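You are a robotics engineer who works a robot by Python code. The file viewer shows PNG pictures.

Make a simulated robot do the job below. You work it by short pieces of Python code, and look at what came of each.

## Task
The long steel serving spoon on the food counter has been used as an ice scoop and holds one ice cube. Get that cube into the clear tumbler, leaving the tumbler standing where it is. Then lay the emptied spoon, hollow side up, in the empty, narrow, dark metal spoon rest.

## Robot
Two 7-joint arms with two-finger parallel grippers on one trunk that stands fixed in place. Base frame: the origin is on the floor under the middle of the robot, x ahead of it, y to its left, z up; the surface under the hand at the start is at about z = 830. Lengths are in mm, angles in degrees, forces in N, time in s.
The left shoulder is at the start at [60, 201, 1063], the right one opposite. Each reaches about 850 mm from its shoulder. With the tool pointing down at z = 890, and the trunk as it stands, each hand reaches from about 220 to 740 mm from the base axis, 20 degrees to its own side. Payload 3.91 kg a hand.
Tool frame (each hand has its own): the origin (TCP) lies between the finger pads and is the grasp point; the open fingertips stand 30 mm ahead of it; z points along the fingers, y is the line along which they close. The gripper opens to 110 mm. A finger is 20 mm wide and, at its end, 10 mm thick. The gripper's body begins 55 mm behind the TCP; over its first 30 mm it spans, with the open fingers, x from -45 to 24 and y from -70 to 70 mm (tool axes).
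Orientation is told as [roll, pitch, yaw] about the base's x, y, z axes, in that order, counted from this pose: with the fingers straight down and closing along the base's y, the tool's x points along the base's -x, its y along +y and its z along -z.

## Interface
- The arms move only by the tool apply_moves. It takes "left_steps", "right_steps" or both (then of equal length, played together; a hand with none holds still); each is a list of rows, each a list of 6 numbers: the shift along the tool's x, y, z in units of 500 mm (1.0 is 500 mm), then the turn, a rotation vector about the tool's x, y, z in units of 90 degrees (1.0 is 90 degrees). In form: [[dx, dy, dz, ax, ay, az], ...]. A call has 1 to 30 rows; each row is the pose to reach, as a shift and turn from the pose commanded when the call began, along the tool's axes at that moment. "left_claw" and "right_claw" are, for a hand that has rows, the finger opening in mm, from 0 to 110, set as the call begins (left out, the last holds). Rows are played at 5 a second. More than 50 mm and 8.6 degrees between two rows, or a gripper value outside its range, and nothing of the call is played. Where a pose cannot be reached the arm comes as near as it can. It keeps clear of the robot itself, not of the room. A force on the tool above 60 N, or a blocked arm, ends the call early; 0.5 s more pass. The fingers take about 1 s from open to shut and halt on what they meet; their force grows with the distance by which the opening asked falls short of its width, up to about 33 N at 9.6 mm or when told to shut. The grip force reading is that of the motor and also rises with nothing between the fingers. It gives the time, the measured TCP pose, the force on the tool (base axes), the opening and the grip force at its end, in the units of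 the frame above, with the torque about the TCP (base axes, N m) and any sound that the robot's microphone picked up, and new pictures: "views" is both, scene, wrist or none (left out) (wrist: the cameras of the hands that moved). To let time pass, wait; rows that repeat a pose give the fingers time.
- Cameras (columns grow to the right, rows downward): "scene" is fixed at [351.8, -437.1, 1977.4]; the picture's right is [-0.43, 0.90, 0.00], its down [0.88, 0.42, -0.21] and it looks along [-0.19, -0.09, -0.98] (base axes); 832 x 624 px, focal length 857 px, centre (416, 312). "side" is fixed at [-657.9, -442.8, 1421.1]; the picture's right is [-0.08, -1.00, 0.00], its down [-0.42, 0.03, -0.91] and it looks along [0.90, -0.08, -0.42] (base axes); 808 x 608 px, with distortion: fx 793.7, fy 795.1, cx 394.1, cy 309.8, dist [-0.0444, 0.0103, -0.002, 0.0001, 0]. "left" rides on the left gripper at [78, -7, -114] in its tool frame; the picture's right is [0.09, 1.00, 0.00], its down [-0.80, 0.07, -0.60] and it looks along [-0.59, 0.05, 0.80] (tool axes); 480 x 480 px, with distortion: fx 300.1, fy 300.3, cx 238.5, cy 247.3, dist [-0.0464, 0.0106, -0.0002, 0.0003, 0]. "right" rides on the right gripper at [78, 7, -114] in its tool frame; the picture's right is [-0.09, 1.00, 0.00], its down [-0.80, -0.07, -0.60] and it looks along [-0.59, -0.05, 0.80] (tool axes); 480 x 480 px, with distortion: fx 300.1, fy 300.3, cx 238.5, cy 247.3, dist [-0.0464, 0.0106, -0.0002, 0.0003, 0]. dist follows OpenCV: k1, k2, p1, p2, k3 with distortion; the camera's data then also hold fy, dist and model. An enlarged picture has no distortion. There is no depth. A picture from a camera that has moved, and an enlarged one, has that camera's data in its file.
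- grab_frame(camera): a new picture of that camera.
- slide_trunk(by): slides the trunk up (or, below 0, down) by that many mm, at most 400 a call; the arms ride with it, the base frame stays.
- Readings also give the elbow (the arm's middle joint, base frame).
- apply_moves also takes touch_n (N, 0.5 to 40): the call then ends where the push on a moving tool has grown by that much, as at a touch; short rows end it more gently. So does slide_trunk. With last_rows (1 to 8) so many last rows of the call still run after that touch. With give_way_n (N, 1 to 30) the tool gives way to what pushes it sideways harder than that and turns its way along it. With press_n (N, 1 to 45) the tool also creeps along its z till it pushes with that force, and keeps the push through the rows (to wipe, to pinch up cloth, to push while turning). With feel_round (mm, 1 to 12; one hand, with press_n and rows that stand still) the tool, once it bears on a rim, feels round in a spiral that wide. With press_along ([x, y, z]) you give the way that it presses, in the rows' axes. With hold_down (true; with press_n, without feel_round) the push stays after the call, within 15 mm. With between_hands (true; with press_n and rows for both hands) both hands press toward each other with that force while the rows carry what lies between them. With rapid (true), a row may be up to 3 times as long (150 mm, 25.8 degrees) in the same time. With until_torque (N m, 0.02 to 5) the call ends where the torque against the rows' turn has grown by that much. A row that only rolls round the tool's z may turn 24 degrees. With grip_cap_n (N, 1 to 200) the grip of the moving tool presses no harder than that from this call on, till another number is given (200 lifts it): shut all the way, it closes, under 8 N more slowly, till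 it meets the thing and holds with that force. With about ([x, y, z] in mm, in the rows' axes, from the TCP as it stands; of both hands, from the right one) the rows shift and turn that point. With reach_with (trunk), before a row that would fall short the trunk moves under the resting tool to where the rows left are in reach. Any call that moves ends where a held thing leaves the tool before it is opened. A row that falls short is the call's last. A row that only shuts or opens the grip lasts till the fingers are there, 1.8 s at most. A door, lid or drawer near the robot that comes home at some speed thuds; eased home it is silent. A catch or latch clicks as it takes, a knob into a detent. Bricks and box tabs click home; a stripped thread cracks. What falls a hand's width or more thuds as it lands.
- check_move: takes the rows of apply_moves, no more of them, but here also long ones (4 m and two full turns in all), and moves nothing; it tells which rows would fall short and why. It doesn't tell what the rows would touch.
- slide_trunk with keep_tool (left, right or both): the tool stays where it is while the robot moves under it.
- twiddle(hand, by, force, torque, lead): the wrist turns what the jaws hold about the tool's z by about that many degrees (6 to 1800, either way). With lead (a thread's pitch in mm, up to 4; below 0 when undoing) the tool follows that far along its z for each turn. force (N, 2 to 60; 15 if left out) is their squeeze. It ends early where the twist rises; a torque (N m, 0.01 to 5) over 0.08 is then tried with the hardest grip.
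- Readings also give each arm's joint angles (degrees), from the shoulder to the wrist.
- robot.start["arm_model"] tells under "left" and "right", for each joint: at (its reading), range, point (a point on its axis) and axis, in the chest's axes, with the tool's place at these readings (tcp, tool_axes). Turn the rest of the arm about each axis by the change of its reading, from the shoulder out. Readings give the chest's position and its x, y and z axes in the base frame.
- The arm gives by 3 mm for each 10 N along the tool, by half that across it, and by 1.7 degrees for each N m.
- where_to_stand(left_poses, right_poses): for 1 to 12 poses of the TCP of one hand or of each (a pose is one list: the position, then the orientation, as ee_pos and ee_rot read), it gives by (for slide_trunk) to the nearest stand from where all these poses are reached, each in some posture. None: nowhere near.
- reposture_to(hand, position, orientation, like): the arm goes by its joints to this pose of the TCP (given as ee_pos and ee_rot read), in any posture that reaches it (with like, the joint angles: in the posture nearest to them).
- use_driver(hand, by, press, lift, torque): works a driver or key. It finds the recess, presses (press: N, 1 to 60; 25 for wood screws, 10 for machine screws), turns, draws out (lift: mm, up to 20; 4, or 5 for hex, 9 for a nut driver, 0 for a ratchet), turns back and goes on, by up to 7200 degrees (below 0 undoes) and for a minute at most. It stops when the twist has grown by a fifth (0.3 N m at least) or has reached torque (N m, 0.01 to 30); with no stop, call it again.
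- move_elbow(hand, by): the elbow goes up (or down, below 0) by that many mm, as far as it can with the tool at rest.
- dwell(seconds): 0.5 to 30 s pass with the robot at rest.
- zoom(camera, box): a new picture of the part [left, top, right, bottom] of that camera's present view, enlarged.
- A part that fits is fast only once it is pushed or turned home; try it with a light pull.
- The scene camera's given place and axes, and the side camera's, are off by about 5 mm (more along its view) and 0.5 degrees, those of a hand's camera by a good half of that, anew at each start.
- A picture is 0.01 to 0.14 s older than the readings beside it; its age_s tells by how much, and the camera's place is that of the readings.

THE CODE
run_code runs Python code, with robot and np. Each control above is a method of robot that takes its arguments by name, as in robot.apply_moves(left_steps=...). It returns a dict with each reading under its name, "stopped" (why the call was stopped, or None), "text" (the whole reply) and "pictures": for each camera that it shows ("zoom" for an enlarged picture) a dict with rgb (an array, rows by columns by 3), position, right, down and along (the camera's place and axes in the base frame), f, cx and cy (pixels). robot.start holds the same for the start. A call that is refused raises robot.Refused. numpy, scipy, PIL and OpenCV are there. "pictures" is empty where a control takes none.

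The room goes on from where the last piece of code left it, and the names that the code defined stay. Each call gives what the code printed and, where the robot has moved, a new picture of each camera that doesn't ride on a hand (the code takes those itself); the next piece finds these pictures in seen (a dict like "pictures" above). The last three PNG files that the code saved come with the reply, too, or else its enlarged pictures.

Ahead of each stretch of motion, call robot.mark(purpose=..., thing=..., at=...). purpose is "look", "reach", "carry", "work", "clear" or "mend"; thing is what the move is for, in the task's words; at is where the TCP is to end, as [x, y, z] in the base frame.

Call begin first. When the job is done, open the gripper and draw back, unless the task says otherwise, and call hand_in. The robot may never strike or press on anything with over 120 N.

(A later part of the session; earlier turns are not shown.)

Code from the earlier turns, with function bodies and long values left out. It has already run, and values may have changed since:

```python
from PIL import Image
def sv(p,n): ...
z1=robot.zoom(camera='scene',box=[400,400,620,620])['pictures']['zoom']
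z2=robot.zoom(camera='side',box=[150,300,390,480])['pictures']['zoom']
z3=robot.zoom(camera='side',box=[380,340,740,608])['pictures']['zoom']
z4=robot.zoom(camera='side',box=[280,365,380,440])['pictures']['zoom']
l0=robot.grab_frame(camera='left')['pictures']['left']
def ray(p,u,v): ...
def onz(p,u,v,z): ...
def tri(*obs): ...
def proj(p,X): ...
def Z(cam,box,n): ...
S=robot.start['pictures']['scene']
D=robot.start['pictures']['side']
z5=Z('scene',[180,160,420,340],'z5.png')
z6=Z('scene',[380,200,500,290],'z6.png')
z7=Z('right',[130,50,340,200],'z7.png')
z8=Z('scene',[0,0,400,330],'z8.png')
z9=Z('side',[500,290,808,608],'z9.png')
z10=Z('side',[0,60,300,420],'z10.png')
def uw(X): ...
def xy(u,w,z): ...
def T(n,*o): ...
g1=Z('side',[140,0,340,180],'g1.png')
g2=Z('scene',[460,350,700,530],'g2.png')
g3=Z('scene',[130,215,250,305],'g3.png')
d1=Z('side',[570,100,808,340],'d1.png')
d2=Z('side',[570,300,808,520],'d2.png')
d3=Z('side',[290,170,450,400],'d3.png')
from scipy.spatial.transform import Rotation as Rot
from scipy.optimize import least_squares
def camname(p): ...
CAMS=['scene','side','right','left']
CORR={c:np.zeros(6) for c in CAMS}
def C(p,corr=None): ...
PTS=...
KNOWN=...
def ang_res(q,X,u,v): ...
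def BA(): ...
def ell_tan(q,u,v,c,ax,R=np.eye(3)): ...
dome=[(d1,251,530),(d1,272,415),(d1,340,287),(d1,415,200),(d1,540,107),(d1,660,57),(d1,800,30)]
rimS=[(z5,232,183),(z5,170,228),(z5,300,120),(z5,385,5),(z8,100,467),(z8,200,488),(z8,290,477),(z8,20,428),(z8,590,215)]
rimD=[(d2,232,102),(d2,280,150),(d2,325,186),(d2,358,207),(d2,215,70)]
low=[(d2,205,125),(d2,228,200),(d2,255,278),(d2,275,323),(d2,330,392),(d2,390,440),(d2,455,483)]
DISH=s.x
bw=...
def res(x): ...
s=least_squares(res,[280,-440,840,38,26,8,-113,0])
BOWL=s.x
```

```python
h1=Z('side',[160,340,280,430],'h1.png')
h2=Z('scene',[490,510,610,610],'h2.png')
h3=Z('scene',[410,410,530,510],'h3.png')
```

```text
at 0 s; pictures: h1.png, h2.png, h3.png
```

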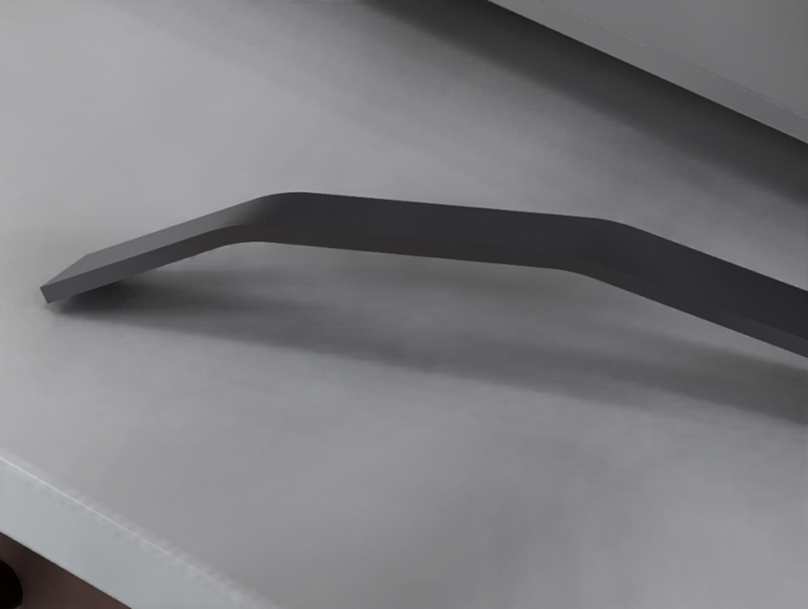

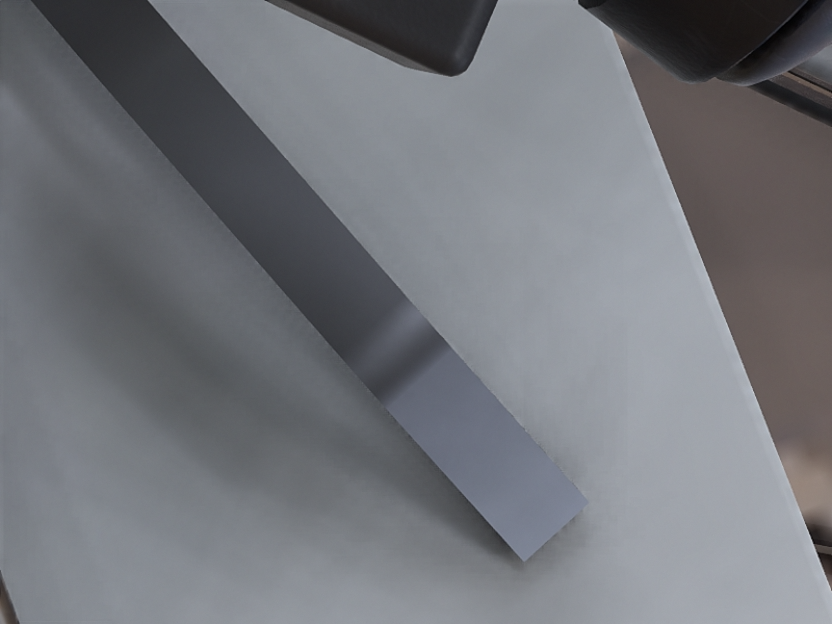

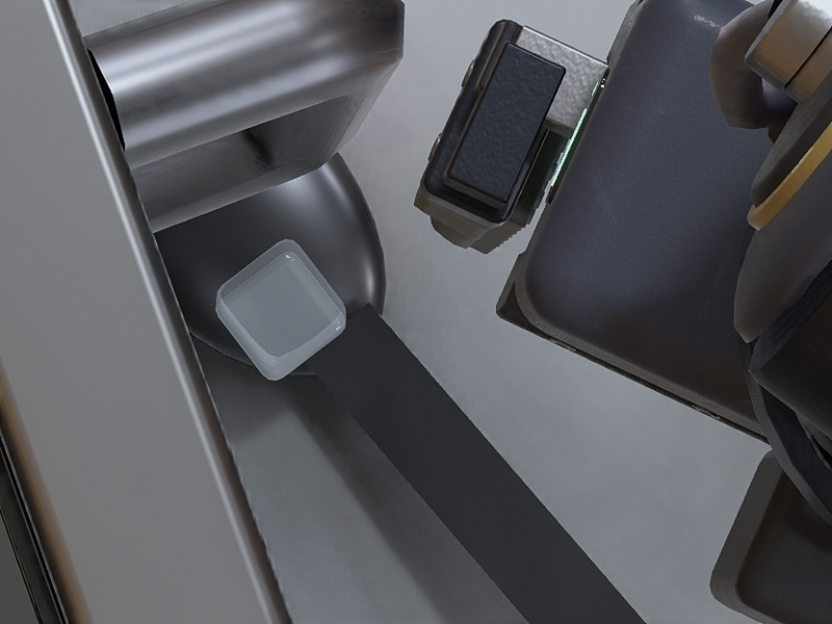

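```python
eN=np.array([372.9,-204.1,838.4]); nN=onz(C(h3),368,303,851); nF=onz(C(h3),305,362,851); eF=onz(C(h2),525,562,838.6); eN2=onz(C(h2),589,502,838.6)
print(nN,nF,eN2,eF,np.linalg.norm(eF-eN2))
dsp=(nN-eN2); dsp[2]=0; dsp/=np.linalg.norm(dsp); print('dir',dsp,np.degrees(np.arctan2(dsp[1],dsp[0])))
nsp=np.array([-dsp[1],dsp[0],0])
def onpl(p,u,v,x0,n):
    o,d=ray(p,u,v); return o+d*((x0-o)@n)/(d@n)
for nm,p,uv in [('end top',h1,(41,289)),('end bot',h1,(48,303)),('b2 top',h1,(215,232)),('b2 top',h1,(250,225)),('b2 bot',h1,(250,241)),('mid bot',h1,(400,254)),('b1 top',h1,(565,252)),('b1 bot',h1,(560,269)),('bot',h1,(800,354)),('neck top',z4,(195,279)),('neck bot',z4,(192,301))]:
    X=onpl(C(p),*uv,eN2,nsp); print(nm,round((X-eN2)@dsp,1),round(X[2],1))
E0=(eN2+eF)/2
print('E0',E0,'bowl',(BOWL[:3]-E0)@dsp,(BOWL[:3]-E0)@nsp,'cube',(np.array([294.9,-421.1,856.6])-E0)@dsp,(np.array([294.9,-421.1,856.6])-E0)@nsp)
print('cube corners',[onz(C(h3),*uv,865) for uv in [(215,293),(290,237),(347,315),(272,368)]])
for zz in (1285,1305,1325): print(zz,[ (onz(C(g2),*uv,zz)-[284.4,-344.2,1203.5]).round() for uv in [(212,538),(340,597),(358,545),(232,460),(92,375),(180,197)]])
print('cam box',[ (onpl(C(g1),*uv,np.array([185.,0,0]),np.array([1.,0,0]))-[284.4,-344.2,1203.5]).round() for uv in [(272,135),(355,135),(285,88),(285,190)]])
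print('mw handle',[uw(onpl(C(d3),*uv,xy(-120,0,0),xy(1,0,0))) for uv in [(258,480),(300,470),(290,515),(340,505),(243,130),(325,50)]])
print('knob',uw(tri((C(S),416,353),(C(d3),424,228))[0]))
```

```text
[ 285.98 -405.25  851.  ] [ 302.47 -412.01  851.  ] [ 372.72 -204.23  838.6 ] [ 388.94 -211.4   838.6 ] 17.736924652115487
dir [-0.4  -0.92  0.  ] -113.34144578839505
end top -1.1 838.3
end bot 0.1 835.0
b2 top 44.5 860.5
b2 top 53.4 863.8
b2 bot 52.9 859.8
mid bot 89.1 863.1
b1 top 128.4 870.5
b1 bot 126.8 866.2
bot 180.9 855.8
neck top 218.5 852.3
neck bot 217.7 847.9
E0 [ 380.83 -207.82  838.6 ] bowl 253.16686778033846 -1.047828788824784 cube 229.87369604495083 5.606932503432885
cube corners [array([ 298.32, -434.77,  865.  ]), array([ 281.49, -425.64,  865.  ]), array([ 290.84, -408.49,  865.  ]), array([ 307.06, -417.88,  865.  ])]
1285 [array([ 41., -16.,  82.]), array([40., 16., 82.]), array([28., 15., 82.]), array([ 23., -19.,  82.]), array([ 19., -55.,  82.]), array([-27., -53.,  82.])]
1305 [array([ 41., -18., 102.]), array([ 41.,  13., 102.]), array([ 29.,  12., 102.]), array([ 24., -21., 102.]), array([ 20., -56., 102.]), array([-24., -55., 102.])]
1325 [array([ 42., -20., 122.]), array([ 42.,   9., 122.]), array([ 30.,   9., 122.]), array([ 25., -23., 122.]), array([ 22., -57., 122.]), array([-21., -56., 122.])]
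cam box [array([-99.,  18., 128.]), array([-99.,  -6., 127.]), array([-99.,  13., 141.]), array([-99.,  16., 112.])]
mw handle [array([-120. ,  478.7,  942.5]), array([-120. ,  507.6,  936.3]), array([-120. ,  499.4,  914.5]), array([-120. ,  535.4,  905. ]), array([-120. ,  479.6, 1119.1]), array([-120. ,  534.1, 1143.7])]
knob [-198.8  510.9 1082.3]
at 0 s; pictures: none, as the robot has not moved
```

```python
c1=Z('right',[135,65,215,145],'c1.png')
c2=Z('scene',[420,430,480,480],'c2.png')
c3=Z('side',[292,374,342,414],'c3.png')
```

```text
at 0 s; pictures: c1.png, c2.png, c3.png
```

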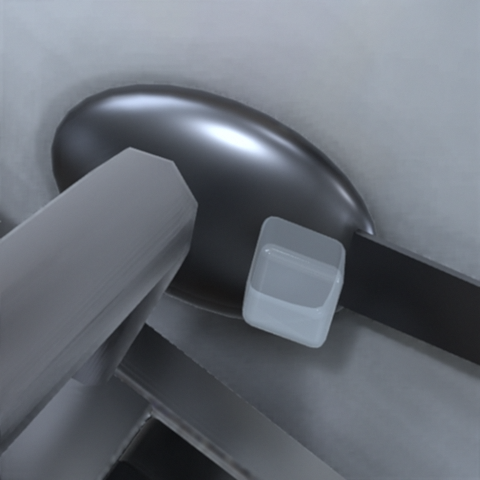

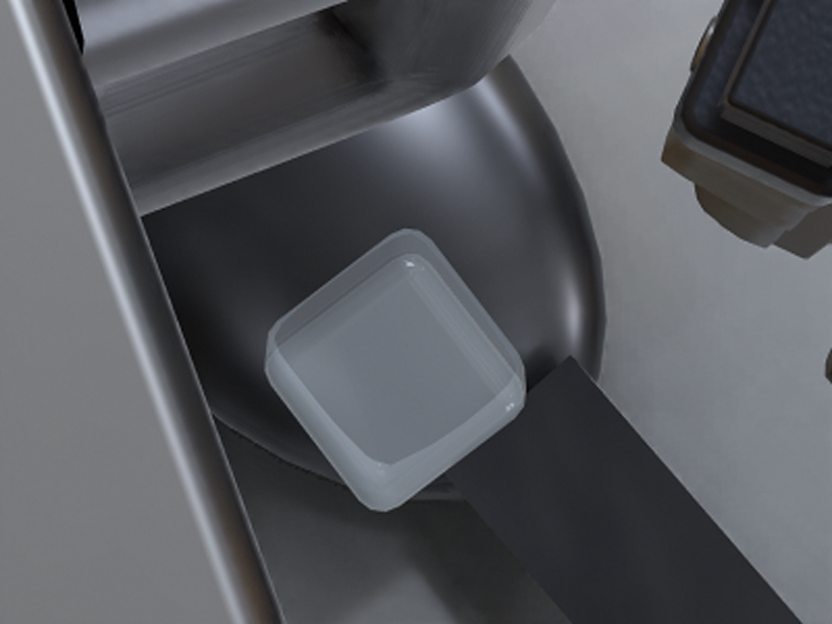

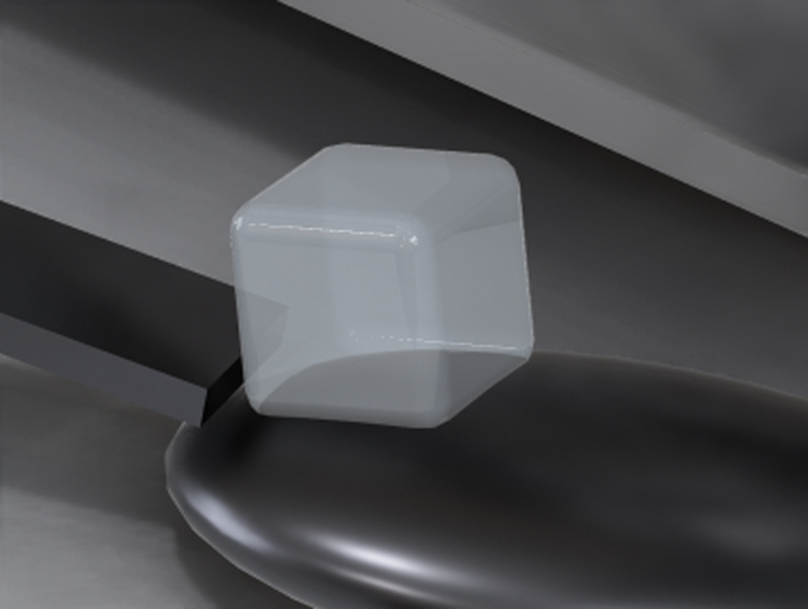

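```python
sil={ 'c1':(c1,[(272,216),(262,224),(243,312),(248,326),(313,348),(323,342),(345,275),(345,250),(338,240)]),
'c2':(c2,[(410,228),(392,235),(275,325),(266,345),(266,372),(366,503),(385,512),(400,505),(520,415),(526,395),(522,368),(432,240)]),
'c3':(c3,[(345,143),(325,148),(240,205),(230,225),(247,400),(260,415),(425,429),(445,423),(528,358),(534,340),(518,172),(505,156)])}
corn=np.array([[a,b,c] for a in(-1,1) for b in(-1,1) for c in(-1,1)],float)
ang=np.radians(np.arange(0,360,10)); dirs=np.c_[np.cos(ang),np.sin(ang)]
def res(x):
    R=Rot.from_euler('ZYX',x[:3],degrees=True).as_matrix(); h=x[3]; rr=x[4]; r=[]
    c0=np.array([294.9,-421.1,856.6])
    for i,(k,(p,pts)) in enumerate(sil.items()):
        q=C(p); P=proj(q,c0+corn@R.T*(h-rr)); sc=q['f']/((c0-q['position'])@q['along'])
        P=P+x[5+2*i:7+2*i]*sc
        r+=list(((P@dirs.T).max(0)+rr*sc-(np.array(pts)@dirs.T).max(0))/sc)
    return r
s=least_squares(res,[-118,0,0,9,2,0,0,0,0,0,0]); print(s.x,np.abs(s.fun).max())
R=Rot.from_euler('ZYX',s.x[:3],degrees=True).as_matrix(); print('up',R[:,2], 'along spoon',np.degrees(R[:,2]@dsp),'lat',np.degrees(R[:,2]@nsp))
```

```text
[-116.98   -8.18   -8.91   10.1     2.02   -0.73    0.54   -0.03    0.17   -0.36   -0.02] 0.6658160103905689
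up [0.2  0.05 0.98] along spoon -7.470069842913678 lat 9.364908947740096
at 0 s; pictures: none, as the robot has not moved
```

```python
from PIL import ImageDraw
t1=Z('side',[640,470,808,608],'t1.png')
ta=np.radians(6.85); TD=xy(-np.cos(ta),-np.sin(ta),0); TN=xy(-np.sin(ta),np.cos(ta),0); T0=xy(-346,665.4,844)
def overlay(p,lines,n,gamma=1.0):
    im=Image.fromarray((255*(np.asarray(p['rgb'])/255.)**gamma).astype('uint8')); dr=ImageDraw.Draw(im)
    for L in lines:
        P=proj(C(p),L)
        if len(P)>1: dr.line([tuple(a) for a in P],fill=(255,0,0),width=1)
        else: dr.ellipse([P[0][0]-2,P[0][1]-2,P[0][0]+2,P[0][1]+2],outline=(0,255,0))
    im.save(n)
overlay(t1,[[T0+TD*l-TN*41,T0+TD*l+TN*41] for l in (200,240,280,320,360,400)]+[[T0-TN*41,T0+TD*400-TN*41]],'t1o.png',0.7)
```

```text
at 0 s; pictures: t1.png, t1o.png
```

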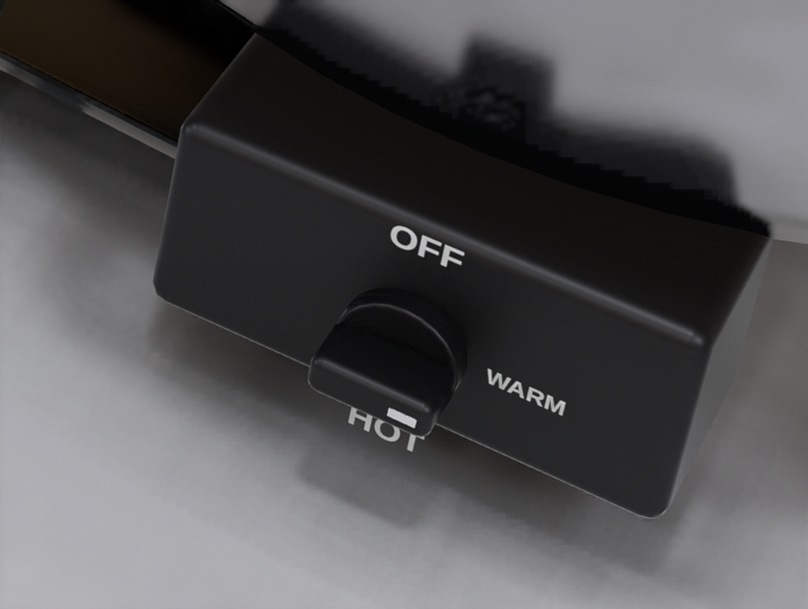

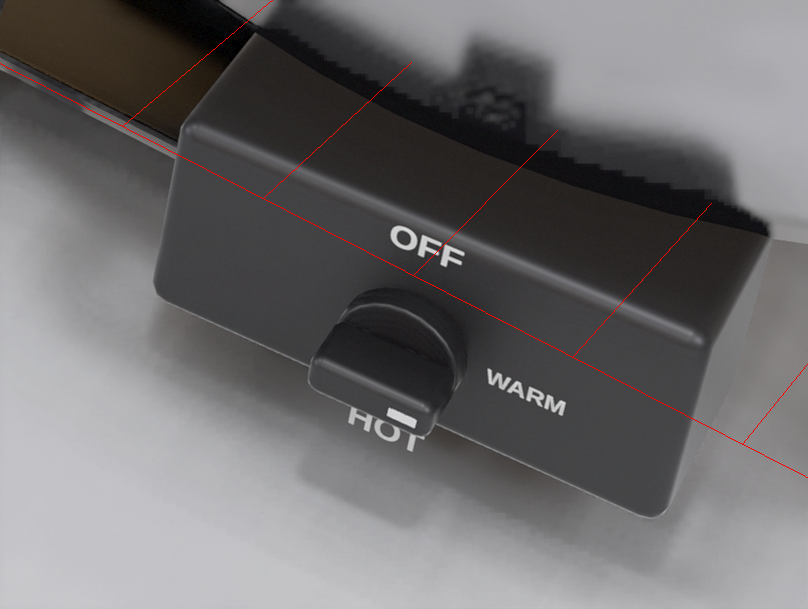

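```python
U=xy(1,0,0);W=xy(0,1,0);UP=np.array([0,0,1.])
MU=np.stack([U,W,UP])
def sbox(P,lo,hi):
    lo=np.array(lo,float);hi=np.array(hi,float);q=np.abs(P-(lo+hi)/2)-(hi-lo)/2
    return np.linalg.norm(np.maximum(q,0),axis=1)+np.minimum(q.max(1),0)
def scap(P,a,b,r):
    a=np.array(a,float);b=np.array(b,float);t=np.clip((P-a)@(b-a)/((b-a)@(b-a)),0,1)
    return np.linalg.norm(P-a-t[:,None]*(b-a),axis=1)-r
DC=np.array([-627.4,715.1,1046.])
def sdish(Q):
    d=Q-DC; ax=np.where(d[:,2:3]>0,np.array([[221,221,225.]]),np.array([[221,221,193.]]))
    k0=np.linalg.norm(d/ax,axis=1);k1=np.linalg.norm(d/ax**2,axis=1); return k0*(k0-1)/k1
def obst(P):
    Q=P@MU.T
    return {'mw':sbox(Q,[-255,531,830],[335,1000,1192]),
     'mwh':sbox(Q,[-134,478,908],[-106,535,1145]),'knob':sbox(Q,[-235,507,930],[-165,535,1095]),
     'dish':sdish(Q),'hinge':sbox(Q,[-410,697,1015],[-381,740,1068]),
     'dhandle':sbox(Q,[-695,455,1055],[-560,520,1095]),'dbox':sbox(Q,[-690,495,862],[-568,590,930]),
     'leg1':scap(Q,[-490,578,835],[-508,596,960],14),'leg2':scap(Q,[-490,852,835],[-508,834,960],14),
     'tumbler':np.maximum(np.linalg.norm(Q[:,:2]-[-347.4,430.3],axis=1)-36,Q[:,2]-936)}
def boxpts(lo,hi,st=10):
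    g=[np.linspace(a,b,max(2,int(np.ceil((b-a)/st))+1)) for a,b in zip(lo,hi)]
    P=np.stack(np.meshgrid(*g),-1).reshape(-1,3)
    return P[((P==np.array(lo))|(P==np.array(hi))).any(1)]
def cylpts(r,z0,z1,n=20):
    a=np.linspace(0,2*np.pi,n,endpoint=False); return np.array([[r*np.cos(t),r*np.sin(t),z] for t in a for z in np.linspace(z0,z1,int(abs(z1-z0)/12)+2)])
Rc=np.array([[-0.09,1,0],[-0.8,-0.07,-0.6],[-0.59,-0.05,0.8]]).T
GR={'fing':boxpts([-10,-30,-55],[10,30,30]),'body':boxpts([-24,-60,-107],[24,60,-55]),'bbox':boxpts([-45,-20,-107],[-24,20,-70]),
 'flange':cylpts(39,-107,-170),'cam':boxpts([-16,-16,-30],[16,16,2])@Rc.T+[78,7,-114],'wrist':cylpts(46,-170,-235)}
# spoon frame: x along to the bowl from the handle end, z from the counter
ZC=834.3
def hz(s): return np.interp(s,[0,50,128,218],[836.6,861.5,868.3,850])-ZC
a=np.linspace(0,2*np.pi,20,endpoint=False)
SP=np.array([[s,y,hz(s)+dz] for s in np.linspace(0,218,23) for y in(-9,9) for dz in(-2,2)]+[[253+41*k*np.cos(t),24.5*k*np.sin(t),6.3+sg*6.2*np.sqrt(1-k*k)] for t in a for k in(1,.8,.4,0) for sg in(-1,1)])
def Hm(R,p): H=np.eye(4);H[:3,:3]=R;H[:3,3]=p;return H
def ap(H,P): return np.asarray(P,float)@H[:3,:3].T+H[:3,3]
def graspH(sg,th,dep):   # tool in spoon frame
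    t=np.radians(th); z=np.array([np.sin(t),0,-np.cos(t)]); x=np.array([-np.cos(t),0,-np.sin(t)]); y=np.cross(z,x)
    return Hm(np.stack([x,y,z],1),np.array([sg,0,hz(sg)])-z*dep)
def spoonH(p,head,pitch=0,roll=0,ref=(0,0,0)):
    R=Rot.from_euler('ZYX',[head,pitch,roll],degrees=True).as_matrix(); return Hm(R,np.array(p)-R@np.array(ref,float))
def clear(Ht,Hs=None,n=3):
    out=[]
    for k,P in list(GR.items())+([('spoon',None)] if Hs is not None else []):
        Pw=ap(Hs,SP) if k=='spoon' else ap(Ht,P)
        for o,d in obst(Pw).items(): out.append((round(float(d.min()),1),k,o))
    return sorted(out)[:n]
headT=np.degrees(np.arctan2(TD[1],TD[0])); print(headT)
for sg in (25,40,55,70,85,100):
  for ins in (12,25):
    best=[]
    for th in range(0,56,5):
        p=T0+TD*ins-TN*12; p[2]=836
        Hs=spoonH(p,headT+2.7); Ht=Hs@graspH(sg,th,14)
        best.append((clear(Ht),th))
    best.sort(key=lambda b:-b[0][0][0]); print(sg,ins,best[0],best[1][1],best[1][0][0])
print(clear(Ht,Hs,6))
```

```text
-141.85
25 12 ([(2.9, 'wrist', 'hinge'), (3.0, 'wrist', 'dish'), (4.3, 'cam', 'mw')], 5) 10 (-6.7, 'cam', 'mw')
25 25 ([(3.7, 'wrist', 'hinge'), (6.2, 'cam', 'mw'), (6.3, 'wrist', 'dish')], 10) 15 (-3.8, 'cam', 'mw')
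40 12 ([(1.9, 'bbox', 'dish'), (2.9, 'wrist', 'hinge'), (4.1, 'wrist', 'dish')], 10) 15 (-1.8, 'cam', 'mw')
40 25 ([(2.2, 'cam', 'mw'), (9.8, 'bbox', 'dish'), (11.5, 'wrist', 'hinge')], 20) 15 (-0.1, 'bbox', 'dish')
55 12 ([(4.3, 'cam', 'mw'), (6.1, 'bbox', 'dish'), (10.1, 'wrist', 'hinge')], 20) 25 (-3.5, 'cam', 'mw')
55 25 ([(3.8, 'bbox', 'dish'), (9.4, 'cam', 'mw'), (11.9, 'wrist', 'hinge')], 25) 30 (2.8, 'cam', 'mw')
70 12 ([(4.9, 'cam', 'mw'), (7.4, 'wrist', 'mw'), (9.0, 'bbox', 'dish')], 30) 25 (1.3, 'bbox', 'dish')
70 25 ([(4.2, 'wrist', 'mw'), (5.6, 'bbox', 'dish'), (12.5, 'cam', 'mw')], 35) 30 (-1.6, 'bbox', 'dish')
85 12 ([(3.1, 'bbox', 'dish'), (6.2, 'wrist', 'mw'), (14.5, 'cam', 'mw')], 35) 30 (-4.1, 'bbox', 'dish')
85 25 ([(-0.0, 'bbox', 'dish'), (4.4, 'wrist', 'mw'), (11.5, 'body', 'dish')], 40) 35 (-7.4, 'bbox', 'dish')
100 12 ([(-2.5, 'bbox', 'dish'), (6.4, 'wrist', 'mw'), (9.1, 'body', 'dish')], 40) 45 (-6.8, 'wrist', 'mw')
100 25 ([(-5.3, 'bbox', 'dish'), (5.1, 'body', 'dish'), (6.1, 'wrist', 'mw')], 45) 50 (-5.6, 'wrist', 'mw')
[(-15.6, 'wrist', 'mw'), (10.4, 'bbox', 'dish'), (11.9, 'spoon', 'dish'), (16.6, 'fing', 'leg1'), (17.6, 'body', 'dish'), (26.4, 'fing', 'dish')]
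at 0 s; pictures: none, as the robot has not moved
```

```python
FL=Hm(np.diag([-1.,-1,1]),[0,0,0])
for flip in (0,1):
 for roll in (15,25,35):
  for sg in (55,70,85,100):
    best=[]
    for ins in (14,22,30):
      for th in range(0,56,5):
        p=T0+TD*ins-TN*8; p[2]=838
        Hs=spoonH(p,headT+2,0,roll); Ht=Hs@graspH(sg,th,18)
        if flip: Ht=Ht@FL
        best.append((clear(Ht),th,ins))
    best.sort(key=lambda b:-b[0][0][0]); print(flip,roll,sg,best[0],[(b[1],b[0][0][0]) for b in best if b[2]==14][0])
print(uw(ap(Ht,[0,0,-205])))
```

```text
0 15 55 ([(9.0, 'bbox', 'dish'), (10.7, 'cam', 'mw'), (10.9, 'body', 'dish')], 25, 30) (15, 7.3)
0 15 70 ([(9.8, 'bbox', 'dish'), (10.5, 'body', 'dish'), (11.0, 'wrist', 'mw')], 30, 22) (25, 9.2)
0 15 85 ([(3.7, 'bbox', 'dish'), (4.0, 'body', 'dish'), (17.9, 'wrist', 'mw')], 30, 14) (30, 3.7)
0 15 100 ([(2.1, 'wrist', 'mw'), (3.4, 'body', 'dish'), (5.7, 'bbox', 'dish')], 40, 14) (40, 2.1)
0 25 55 ([(9.7, 'cam', 'mw'), (15.9, 'body', 'dish'), (19.9, 'bbox', 'dish')], 15, 14) (15, 9.7)
0 25 70 ([(9.1, 'body', 'dish'), (14.5, 'bbox', 'dish'), (15.8, 'cam', 'mw')], 20, 14) (20, 9.1)
0 25 85 ([(7.8, 'body', 'dish'), (14.8, 'wrist', 'mw'), (15.8, 'bbox', 'dish')], 30, 14) (30, 7.8)
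0 25 100 ([(1.0, 'body', 'dish'), (10.9, 'bbox', 'dish'), (13.9, 'wrist', 'mw')], 35, 14) (35, 1.0)
0 35 55 ([(17.7, 'cam', 'mw'), (18.1, 'body', 'dish'), (28.0, 'bbox', 'dish')], 10, 14) (10, 17.7)
0 35 70 ([(14.7, 'cam', 'mw'), (15.6, 'body', 'dish'), (22.8, 'wrist', 'mw')], 25, 22) (20, 14.2)
0 35 85 ([(11.9, 'wrist', 'mw'), (15.2, 'body', 'dish'), (15.4, 'cam', 'mw')], 30, 14) (30, 11.9)
0 35 100 ([(8.5, 'body', 'dish'), (11.1, 'wrist', 'mw'), (19.9, 'fing', 'leg1')], 35, 14) (35, 8.5)
1 15 55 ([(-3.9, 'wrist', 'mw'), (-1.2, 'cam', 'dish'), (23.8, 'body', 'dish')], 30, 22) (25, -7.6)
1 15 70 ([(-5.1, 'wrist', 'mw'), (-1.8, 'cam', 'dish'), (16.7, 'body', 'dish')], 35, 22) (30, -7.0)
1 15 85 ([(-4.8, 'wrist', 'mw'), (-3.2, 'cam', 'dish'), (9.8, 'body', 'dish')], 40, 22) (35, -7.6)
1 15 100 ([(-4.7, 'cam', 'dish'), (-3.0, 'wrist', 'mw'), (3.1, 'body', 'dish')], 45, 22) (40, -9.1)
1 25 55 ([(9.1, 'cam', 'dish'), (10.1, 'wrist', 'mw'), (21.1, 'body', 'dish')], 25, 22) (20, 3.8)
1 25 70 ([(7.9, 'wrist', 'mw'), (8.2, 'cam', 'dish'), (14.0, 'body', 'dish')], 30, 22) (25, 4.0)
1 25 85 ([(6.9, 'wrist', 'mw'), (7.1, 'cam', 'dish'), (7.2, 'body', 'dish')], 35, 22) (30, 3.1)
1 25 100 ([(1.0, 'body', 'dish'), (2.0, 'cam', 'dish'), (13.9, 'wrist', 'mw')], 35, 14) (35, 1.0)
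1 35 55 ([(22.4, 'body', 'dish'), (22.8, 'cam', 'dish'), (28.2, 'wrist', 'mw')], 20, 22) (20, 20.4)
1 35 70 ([(16.5, 'body', 'dish'), (18.4, 'cam', 'dish'), (35.0, 'wrist', 'mw')], 20, 14) (20, 16.5)
1 35 85 ([(11.9, 'wrist', 'mw'), (15.2, 'body', 'dish'), (26.3, 'cam', 'dish')], 30, 14) (30, 11.9)
1 35 100 ([(8.5, 'body', 'dish'), (11.1, 'wrist', 'mw'), (19.9, 'fing', 'leg1')], 35, 14) (35, 8.5)
[-284.7  569.7  968.6]
at 0 s; pictures: none, as the robot has not moved
```

```python
import matplotlib; matplotlib.use('Agg'); import matplotlib.pyplot as plt
plt.figure(figsize=(8,8))
for p,u,v in low+[(t1,775,238),(t1,806,243),(t1,200,0),(t1,250,32)]:
    o,d=ray(C(p),u,v); t=np.linspace(500,1300,400); X=o+t[:,None]*d
    plt.plot(np.linalg.norm(X[:,:2]-DISH[:2],axis=1),X[:,2],'b',lw=.5)
for p,u,v in [(g3,660,157),(g3,720,122),(g3,830,40),(g3,0,351),(g3,100,346),(g3,225,326),(z5,337,120),(z5,388,45)]:
    o,d=ray(C(p),u,v); t=np.linspace(500,1400,400); X=o+t[:,None]*d
    plt.plot(np.linalg.norm(X[:,:2]-DISH[:2],axis=1),X[:,2],'g',lw=.5)
a=np.linspace(0,np.pi/2,50); plt.plot(221*np.cos(a),1046-193*np.sin(a),'r')
plt.xlim(0,260);plt.ylim(820,1080);plt.grid();plt.savefig('prof.png',dpi=90)
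# control box, assuming symmetry about the dish's axis
for nm,a_,b_ in [('top rear',(258,34),(769,236)),('top front',(183,125),(708,343)),('bot front',(155,295),(665,520))]:
    for zz in range(840,980,10):
        A=uw(onz(C(t1),*a_,zz));B=uw(onz(C(t1),*b_,zz))
        if abs((A[0]+B[0])/2+627.4)<5: print(nm,A,B)
```

```text
Traceback (most recent call last):
  File "code18", line 2, in <module>
    import matplotlib; matplotlib.use('Agg'); import matplotlib.pyplot as plt
    ^^^^^^^^^^^^^^^^^
ModuleNotFoundError: No module named 'matplotlib'
at 0 s; pictures: none, as the robot has not moved
```

```python
im=Image.new('RGB',(800,800),'white');dr=ImageDraw.Draw(im)
def pl(r,z,c): dr.line([(a*3,(1085-b)*3) for a,b in zip(r,z)],fill=c)
for g in range(0,261,20): pl([g,g],[820,1085],'#ddd'); dr.text((g*3,785),str(g),fill='black')
for g in range(820,1081,20): pl([0,266],[g,g],'#ddd'); dr.text((770,(1085-g)*3),str(g),fill='black')
for p,u,v in low+[(t1,775,238),(t1,806,243),(t1,200,0),(t1,250,32)]:
    o,d=ray(C(p),u,v); t=np.linspace(500,1300,400); X=o+t[:,None]*d
    pl(np.linalg.norm(X[:,:2]-DISH[:2],axis=1),X[:,2],'blue')
for p,u,v in [(g3,660,157),(g3,720,122),(g3,830,40),(g3,0,351),(g3,100,346),(g3,225,326),(z5,337,120),(z5,388,45)]:
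    o,d=ray(C(p),u,v); t=np.linspace(500,1400,400); X=o+t[:,None]*d
    pl(np.linalg.norm(X[:,:2]-DISH[:2],axis=1),X[:,2],'green')
a=np.linspace(0,np.pi/2,50); pl(221*np.cos(a),1046-193*np.sin(a),'red'); im.save('prof.png')
for nm,a_,b_ in [('top rear',(258,34),(769,236)),('top front',(183,125),(708,343)),('bot front',(155,295),(665,520))]:
    for zz in range(840,980,10):
        A=uw(onz(C(t1),*a_,zz));B=uw(onz(C(t1),*b_,zz))
        if abs((A[0]+B[0])/2+627.4)<8: print(nm,A,B)
```

```text
top rear [-558.2  640.6  860. ] [-685.8  641.4  860. ]
top rear [-562.   626.5  870. ] [-687.3  627.2  870. ]
top rear [-565.8  612.4  880. ] [-688.8  613.1  880. ]
top rear [-569.7  598.3  890. ] [-690.3  599.   890. ]
top rear [-573.5  584.2  900. ] [-691.9  584.9  900. ]
top rear [-577.3  570.1  910. ] [-693.4  570.8  910. ]
top front [-557.8  590.6  860. ] [-685.   591.6  860. ]
top front [-561.6  577.4  870. ] [-686.5  578.3  870. ]
top front [-565.4  564.2  880. ] [-688.1  565.1  880. ]
top front [-569.2  551.   890. ] [-689.6  551.9  890. ]
top front [-573.1  537.8  900. ] [-691.2  538.7  900. ]
top front [-576.9  524.6  910. ] [-692.7  525.5  910. ]
bot front [-570.9  548.   840. ] [-691.   549.9  840. ]
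bot front [-574.4  536.   850. ] [-692.4  537.8  850. ]
at 0 s; pictures: prof.png
```

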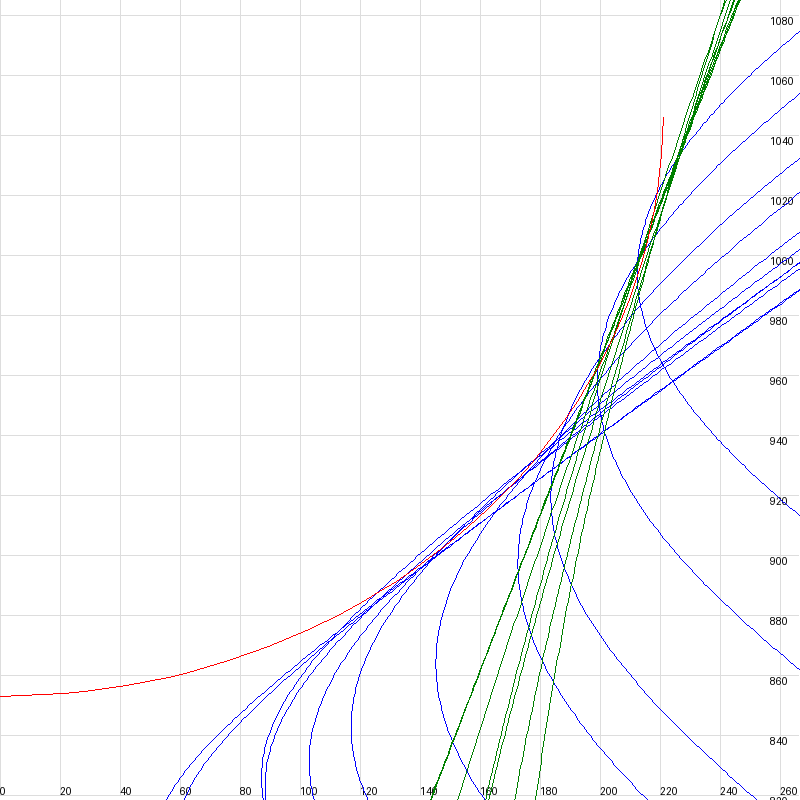

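```python
AM=robot.start['arm_model']['right']
Q0=np.array(AM['at']);PT=np.array(AM['point']);AX=np.array(AM['axis']);AX/=np.linalg.norm(AX,axis=1)[:,None];RG=np.array(AM['range'])
H0=Hm(np.array(AM['tool_axes']).T,AM['tcp'])
def chestH(r): return Hm(np.array(r['chest axes']).T,r['chest position'])
CH=chestH(robot.start)
def fk(q,CHm=None):
    H=(CH if CHm is None else CHm).copy();ps=[];axs=[]
    Rs=Rot.from_rotvec(AX*np.radians(q-Q0)[:,None]).as_matrix()
    for i in range(7):
        ps.append(H[:3,:3]@PT[i]+H[:3,3]);axs.append(H[:3,:3]@AX[i])
        H=H@Hm(Rs[i],PT[i]-Rs[i]@PT[i])
    return H@H0,np.array(ps),np.array(axs)
def ik(q,Ht,it=8,null=0):
    q=np.array(q,float)
    for k in range(it):
        H,ps,axs=fk(q)
        e=np.r_[Ht[:3,3]-H[:3,3],300*Rot.from_matrix(Ht[:3,:3]@H[:3,:3].T).as_rotvec()]
        J=np.r_[np.cross(axs,H[:3,3]-ps).T,300*axs.T]
        dq=np.linalg.pinv(J,rcond=1e-3)@e
        if null and k==0:
            n=np.linalg.svd(J)[2][-1]; ve=np.cross(axs[:3],ps[3]-ps[:3]).T@n[:3]; a=ps[5]-ps[1];a/=np.linalg.norm(a); tg=np.cross(a,ps[3]-ps[1]); dq+=n*np.radians(null)*(tg@tg)/(ve@tg)
        q+=np.degrees(dq)*min(1,0.3/max(1e-9,np.abs(dq).max()))
    return q
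RB=np.diag([-1.,1,-1])
def poseH(r,h='right'): return Hm(Rot.from_euler('xyz',r[h+'_ee_rot'],degrees=True).as_matrix()@RB,r[h+'_ee_pos'])
def rpy(H): return Rot.from_matrix(H[:3,:3]@RB).as_euler('xyz',degrees=True)
def rows(Hc,Hs):
    out=[]
    for H in Hs:
        d=np.linalg.inv(Hc)@H; out.append([float(v) for v in np.r_[d[:3,3]/500,np.degrees(Rot.from_matrix(d[:3,:3]).as_rotvec())/90]])
    return out
def armclear(q,CHm=None,n=2):
    H,ps,axs=fk(np.array(q,float),CHm); out=[]
    e1=np.cross(axs[5],axs[6]);e2=axs[6]
    a=np.linspace(0,2*np.pi,16,endpoint=False)
    wr=np.array([ps[5]+axs[5]*l+r*(np.cos(t)*e1+np.sin(t)*e2) for l,r in((-43,27),(-32,37),(0,38),(32,37),(43,27),(-54,8)) for t in a])
    for k,P,r in [('upper',np.linspace(ps[1],ps[3],12),58),('fore',np.linspace(ps[3],ps[5]-axs[4]*25,14),np.linspace(55,42,14)),('wr6',wr,0)]:
        for o,d in obst(P).items(): out.append((round(float((d-r).min()),1),k,o))
    return sorted(out)[:n]
Hc=poseH(robot.start); print(fk(Q0)[0]-Hc)
headS=-113.34
Hs0=spoonH([E0[0],E0[1],ZC],headS); G=graspH(66,23,17); Hg=Hs0@G
print(Hg[:3,3],rpy(Hg),clear(Hg))
def interp(Ha,Hb,t):
    d=Rot.from_matrix(Hb[:3,:3]@Ha[:3,:3].T).as_rotvec(); return Hm(Rot.from_rotvec(d*t).as_matrix()@Ha[:3,:3],Ha[:3,3]*(1-t)+Hb[:3,3]*t)
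path=[interp(Hc,Hg,t) for t in np.linspace(0,1,21)[1:]]
q=Q0
for H in path[1::2]: q=ik(q,H); print(q,clear(H,n=1),armclear(q,n=1))
c=robot.check_move(right_steps=rows(Hc,path)); print({k:v for k,v in c.items() if k!='pictures'})
```

```text
[[-0.   -0.    0.   -0.89]
 [-0.    0.   -0.   -0.13]
 [-0.   -0.   -0.    0.52]
 [ 0.    0.    0.    0.  ]]
[ 357.31 -262.32  878.54] [   0.    -23.   -113.34] [(36.9, 'body', 'mw'), (57.2, 'fing', 'mw'), (69.1, 'bbox', 'mw')]
[ 27.55 -15.67  18.22 102.75 -16.88  87.14   1.33] [(50.2, 'fing', 'mwh')] [(164.3, 'wr6', 'mw')]
[ 29.49 -15.03  21.6  108.88 -19.1   79.84  16.24] [(47.8, 'body', 'mw')] [(139.3, 'wr6', 'mw')]
[ 31.55 -13.04  25.77 114.22 -22.5   73.28  32.8 ] [(49.2, 'bbox', 'mw')] [(116.8, 'wr6', 'mw')]
[ 33.51  -9.36  30.58 118.62 -27.54  67.94  51.5 ] [(55.0, 'bbox', 'mw')] [(98.3, 'wr6', 'mw')]
[ 34.6   -3.61  35.2  121.93 -34.61  64.55  72.64] [(54.3, 'bbox', 'mw')] [(84.9, 'wr6', 'mw')]
[ 33.62   4.18  37.88 124.02 -43.13  63.66  95.32] [(54.9, 'bbox', 'mw')] [(77.8, 'wr6', 'mw')]
[ 30.36  12.96  37.3  124.79 -51.18  64.48 117.21] [(48.2, 'body', 'mw')] [(75.3, 'wr6', 'mw')]
[ 26.22  21.61  34.36 124.22 -57.35  65.57 136.73] [(42.5, 'body', 'mw')] [(74.5, 'wr6', 'mw')]
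[ 22.39  29.73  30.51 122.4  -61.51  66.22 153.76] [(38.7, 'body', 'mw')] [(72.1, 'wr6', 'mw')]
[ 19.25  37.3   26.6  119.48 -63.93  66.28 168.6 ] [(36.9, 'body', 'mw')] [(58.5, 'fore', 'mw')]
{'stopped': None, 'text': 'every row is in reach', 'every row is in reach': ''}
at 0 s; pictures: scene, side
```

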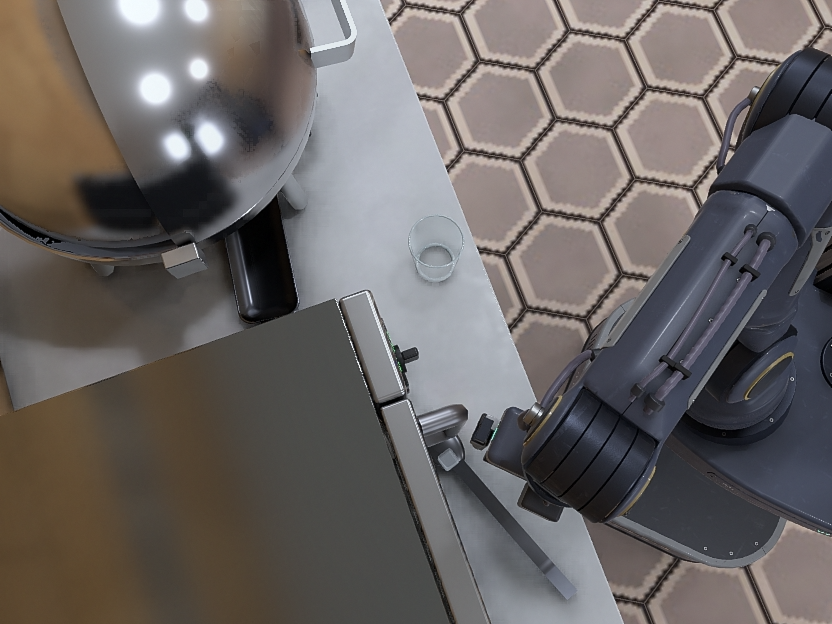

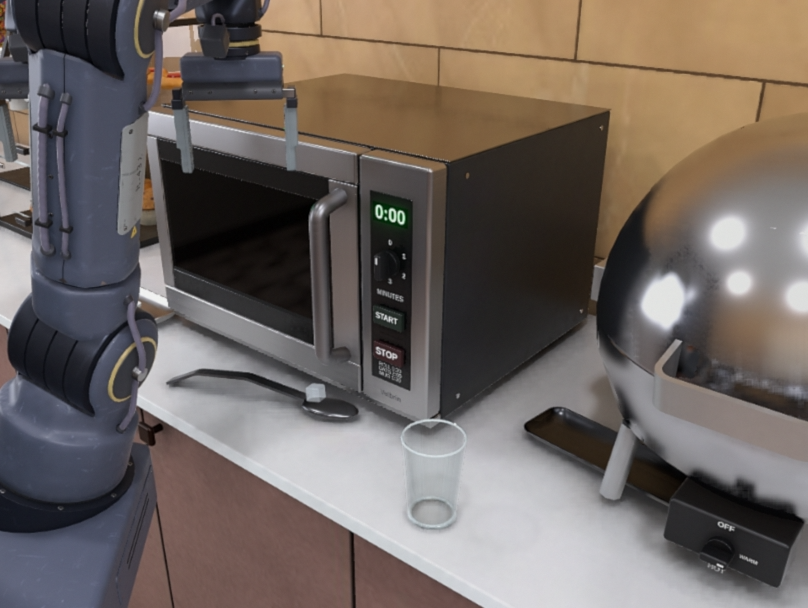

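```python
from scipy.optimize import minimize
import time
def stray(P):
    d=P-T0; l=d@TD; t=d@TN
    q=np.c_[np.abs(l-163)-(163-18),np.abs(t)-(41-18)]
    e=np.linalg.norm(np.maximum(q,0),axis=1)+np.minimum(q.max(1),0)-18
    return np.minimum(np.hypot(e+2,np.maximum(P[:,2]-842,0))-3,999)
def obst2(P,spoon=False):
    Q=P@MU.T
    dd=np.maximum(sdish(Q),885-Q[:,2])
    return np.stack([sbox(Q,[-255,531,830],[335,1000,1192]),sbox(Q,[-134,478,908],[-106,535,1145]),sbox(Q,[-235,507,930],[-165,535,1095]),dd,sbox(Q,[-410,697,1015],[-381,740,1068]),
      sbox(Q,[-695,455,1055],[-560,520,1095]),sbox(Q,[-690,505,845],[-568,595,910]),scap(Q,[-490,578,835],[-508,596,960],14),scap(Q,[-490,852,835],[-508,834,960],14),
      sbox(np.c_[np.linalg.norm(Q[:,:2]-[-347.4,430.3],axis=1),0*Q[:,0],Q[:,2]],[-36,-99,700],[36,99,936])])
ON=['mw','mwh','knob','dish','hinge','dhandle','dbox','leg1','leg2','tumbler']
GR['fing']=np.r_[boxpts([-10,-24,-55],[10,24,0]),boxpts([-10,-19,0],[10,19,30])]
GR['cam']=boxpts([-15,-15,-28],[15,15,2])@Rc.T+[78,7,-114]
GP=np.concatenate(list(GR.values()))
def clear(Ht,Hs=None,n=3):
    out=[]
    for k,P in list(GR.items())+([('spoon',None)] if Hs is not None else []):
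        Pw=ap(Hs,SP) if k=='spoon' else ap(Ht,P)
        for o,d in zip(ON,obst2(Pw)): out.append((round(float(d.min()),1),k,o))
    return sorted(out)[:n]
def finalH(ins,lat_e,lat_b,roll,ze=1.5,zb=0):
    hd=headT-np.degrees(np.arcsin((lat_e-lat_b)/253))
    p=T0+TD*ins+TN*lat_e; p[2]=836; pit=0
    for k in range(3):
        H=spoonH(p,hd,pit,roll);P=ap(H,SP); a=P[SP[:,0]<20,2].min()-(835.5+ze); b=P[SP[:,0]>220,2].min()-(835.5+zb)
        p[2]-=a; pit+=np.degrees((b-a)/253)
    return spoonH(p,hd,pit,roll)
for flip in (0,1):
 for roll in (30,36):
  for sg in (58,66,74):
    best=[]
    for ins in (14,18,22,26):
      for th in range(8,36,3):
        Hs=finalH(ins,-6,-3,roll); Ht=Hs@graspH(sg,th,17)
        if flip: Ht=Ht@FL
        best.append((clear(Ht,Hs,4),th,ins))
    best.sort(key=lambda b:-min(c[0] for c in b[0] if c[1]!='spoon')); print(flip,roll,sg,best[0])
```

```text
0 30 58 ([(13.6, 'spoon', 'dbox'), (14.1, 'cam', 'mw'), (14.7, 'body', 'dish'), (15.7, 'spoon', 'dish')], 14, 14)
0 30 66 ([(11.8, 'cam', 'mw'), (13.6, 'spoon', 'dbox'), (14.5, 'body', 'dish'), (15.7, 'spoon', 'dish')], 20, 14)
0 30 74 ([(11.2, 'cam', 'mw'), (12.7, 'wrist', 'mw'), (13.6, 'spoon', 'dbox'), (14.4, 'body', 'dish')], 26, 14)
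0 36 58 ([(13.9, 'spoon', 'dbox'), (14.8, 'spoon', 'dish'), (16.5, 'body', 'dish'), (18.0, 'cam', 'mw')], 11, 14)
0 36 66 ([(13.9, 'spoon', 'dbox'), (14.8, 'spoon', 'dish'), (15.1, 'cam', 'mw'), (16.3, 'body', 'dish')], 17, 14)
0 36 74 ([(13.5, 'spoon', 'dbox'), (13.9, 'cam', 'mw'), (14.0, 'wrist', 'mw'), (14.8, 'spoon', 'dish')], 26, 18)
1 30 58 ([(13.6, 'spoon', 'dbox'), (15.7, 'spoon', 'dish'), (16.4, 'cam', 'dish'), (18.3, 'wrist', 'mw')], 20, 14)
1 30 66 ([(13.6, 'spoon', 'dbox'), (15.3, 'wrist', 'mw'), (15.7, 'spoon', 'dish'), (16.7, 'cam', 'dish')], 23, 14)
1 30 74 ([(12.7, 'wrist', 'mw'), (13.6, 'spoon', 'dbox'), (14.4, 'body', 'dish'), (15.7, 'spoon', 'dish')], 26, 14)
1 36 58 ([(13.9, 'spoon', 'dbox'), (14.8, 'spoon', 'dish'), (19.1, 'spoon', 'leg1'), (22.8, 'body', 'dish')], 17, 14)
1 36 66 ([(13.9, 'spoon', 'dbox'), (14.8, 'spoon', 'dish'), (19.1, 'spoon', 'leg1'), (19.5, 'body', 'dish')], 20, 14)
1 36 74 ([(13.9, 'spoon', 'dbox'), (14.8, 'spoon', 'dish'), (16.2, 'body', 'dish'), (19.1, 'spoon', 'leg1')], 23, 14)
at 0 s; pictures: none, as the robot has not moved
```

```python
from scipy.interpolate import CubicSpline, BSpline
from scipy.spatial import ConvexHull
TUM=np.array([58.5,-549.8,935.])
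SG,TH,DEP=63,19,17
REF=np.array([SG,0,hz(SG)])
def par(Hs): return np.r_[uw(ap(Hs,REF)),Rot.from_matrix(Hs[:3,:3]).as_euler('ZYX',degrees=True)]
def unpar(x): return spoonH(xy(*x[:3]),x[3],x[4],x[5],REF)
def pourH(head,roll,off=24,h=20,pitch=0):
    a=np.radians(head); return spoonH(TUM-off*np.array([-np.sin(a),np.cos(a),0])+[0,0,h],head,pitch,roll,(228,0,6.3))
def bsp(ctrl,t):
    n=len(ctrl); k=min(3,n-1); kn=np.r_[[0]*k,np.linspace(0,1,n-k+1),[1]*k]; return BSpline(kn,np.array(ctrl),k)(t)
def plan(G,xa,xb,init,N=30,nfev=25,tg=32,ts=20):
    GPs=GP[::2]; tt=np.linspace(0,1,N); wt=np.array([1,1,1,2.5,2.5,2.])
    def res(v):
        c=np.r_[[xa],v.reshape(-1,6),[xb]]; X=bsp(c,tt); r=[]
        for x in X[1:-1]:
            Hs=unpar(x); Pg=ap(Hs@G,GPs); Ps=ap(Hs,SP)
            r+=list(np.maximum(0,tg-obst2(Pg).min(1))**1.5/3); r+=list(np.maximum(0,ts-obst2(Ps).min(1))**1.5/2)
            r+=[max(0,852-Ps[:,2].min())*2,max(0,852-Pg[:,2].min())*2]
        return np.r_[r,(np.diff(X,axis=0)*wt).ravel()*0.15,(np.diff(X,2,axis=0)*wt).ravel()*0.7]
    s=least_squares(res,np.array(init,float).ravel(),max_nfev=nfev,diff_step=None,x_scale=10)
    return np.r_[[xa],s.x.reshape(-1,6),[xb]]
xa=par(pourH(-100,-40)); xf=par(finalH(15,-6,-3,35)); xb=xf+[0,-6,13,0,0,0]; print(xa,xf)
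init=[[-270,380,1010,-92,3,-15],[-330,460,1010,-85,15,5],[-370,540,940,-90,12,20],[-390,590,890,-110,2,30],[-415,625,885,-130,0,35]]
PL={}
for flip in (1,):
    G=graspH(SG,TH,DEP)@(FL if flip else np.eye(4)); t0=time.time()
    PL[flip]=plan(G,xa,xb,init,nfev=20); print(time.time()-t0)
    for x in bsp(PL[flip],np.linspace(0,1,16)):
        Hs=unpar(x); print(x.round(),clear(Hs@G,Hs),ap(Hs,SP)[:,2].min().round(),uw(ap(Hs@G,[0,0,-205])))
```

```text
[-217.9  327.4  971.9 -100.     0.   -40. ] [-420.8   634.8   865.8  -141.17   -0.61   35.  ]
9.197967052459717
[-218.  327.  972. -100.    0.  -40.] [(3.3, 'spoon', 'tumbler'), (38.3, 'wrist', 'mwh'), (50.1, 'cam', 'mwh')] 939.0 [ -81.3  396.5 1132.7]
[-253.  366.  995.  -95.    2.  -24.] [(29.1, 'spoon', 'tumbler'), (52.7, 'wrist', 'mwh'), (56.7, 'body', 'mwh')] 957.0 [-147.2  388.7 1188.7]
[-281.  400. 1005.  -90.    6.  -11.] [(38.7, 'spoon', 'dish'), (50.2, 'body', 'knob'), (52.7, 'spoon', 'tumbler')] 955.0 [-215.2  394.2 1216.7]
[-301.  432. 1003.  -87.   10.   -2.] [(22.6, 'spoon', 'dish'), (35.3, 'spoon', 'leg1'), (36.6, 'body', 'knob')] 938.0 [-274.2  411.8 1222.9]
[-316.  460.  994.  -86.   14.    5.] [(19.2, 'spoon', 'dish'), (26.2, 'spoon', 'leg1'), (37.1, 'body', 'knob')] 915.0 [-315.9  434.1 1214.6]
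[-325.  485.  979.  -89.   16.    8.] [(19.7, 'spoon', 'dish'), (21.9, 'spoon', 'leg1'), (27.3, 'fing', 'tumbler')] 894.0 [-338.3  454.1 1198.5]
[-332.  508.  961.  -93.   16.   10.] [(19.3, 'spoon', 'leg1'), (19.9, 'spoon', 'dish'), (25.3, 'fing', 'tumbler')] 876.0 [-346.1  470.2 1179.2]
[-336.  527.  942.  -98.   14.   11.] [(18.2, 'spoon', 'leg1'), (19.8, 'spoon', 'dish'), (30.8, 'body', 'mw')] 863.0 [-344.3  482.8 1159.2]
[-341.  544.  925. -103.   11.   12.] [(18.5, 'spoon', 'dish'), (19.5, 'spoon', 'leg1'), (23.6, 'spoon', 'mw')] 855.0 [-337.9  491.9 1140.4]
[-347.  559.  910. -108.    8.   13.] [(17.1, 'spoon', 'dish'), (22.4, 'spoon', 'leg1'), (26.1, 'spoon', 'mw')] 852.0 [-330.6  497.8 1122.9]
[-354.  573.  898. -113.    5.   15.] [(15.9, 'spoon', 'dish'), (21.7, 'spoon', 'leg1'), (23.9, 'body', 'tumbler')] 851.0 [-324.1  500.8 1106.3]
[-361.  585.  888. -118.    2.   19.] [(15.0, 'spoon', 'dish'), (20.6, 'spoon', 'leg1'), (25.7, 'wrist', 'mw')] 850.0 [-320.2  501.3 1089.7]
[-370.  598.  880. -122.    0.   24.] [(14.0, 'spoon', 'dish'), (20.7, 'spoon', 'leg1'), (26.3, 'wrist', 'mw')] 848.0 [-319.9  499.2 1072.7]
[-382.  610.  875. -127.   -1.   29.] [(12.3, 'spoon', 'dish'), (20.3, 'spoon', 'leg1'), (29.1, 'wrist', 'mw')] 845.0 [-322.2  497.9 1057.2]
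[-398.  621.  874. -133.   -1.   34.] [(9.3, 'spoon', 'dish'), (17.6, 'spoon', 'leg1'), (23.0, 'spoon', 'dbox')] 845.0 [-326.5  502.2 1047.6]
[-421.  629.  879. -141.   -1.   35.] [(3.5, 'spoon', 'dish'), (5.6, 'spoon', 'dbox'), (11.7, 'spoon', 'leg1')] 849.0 [-334.2  517.1 1050. ]
at 0 s; pictures: none, as the robot has not moved
```

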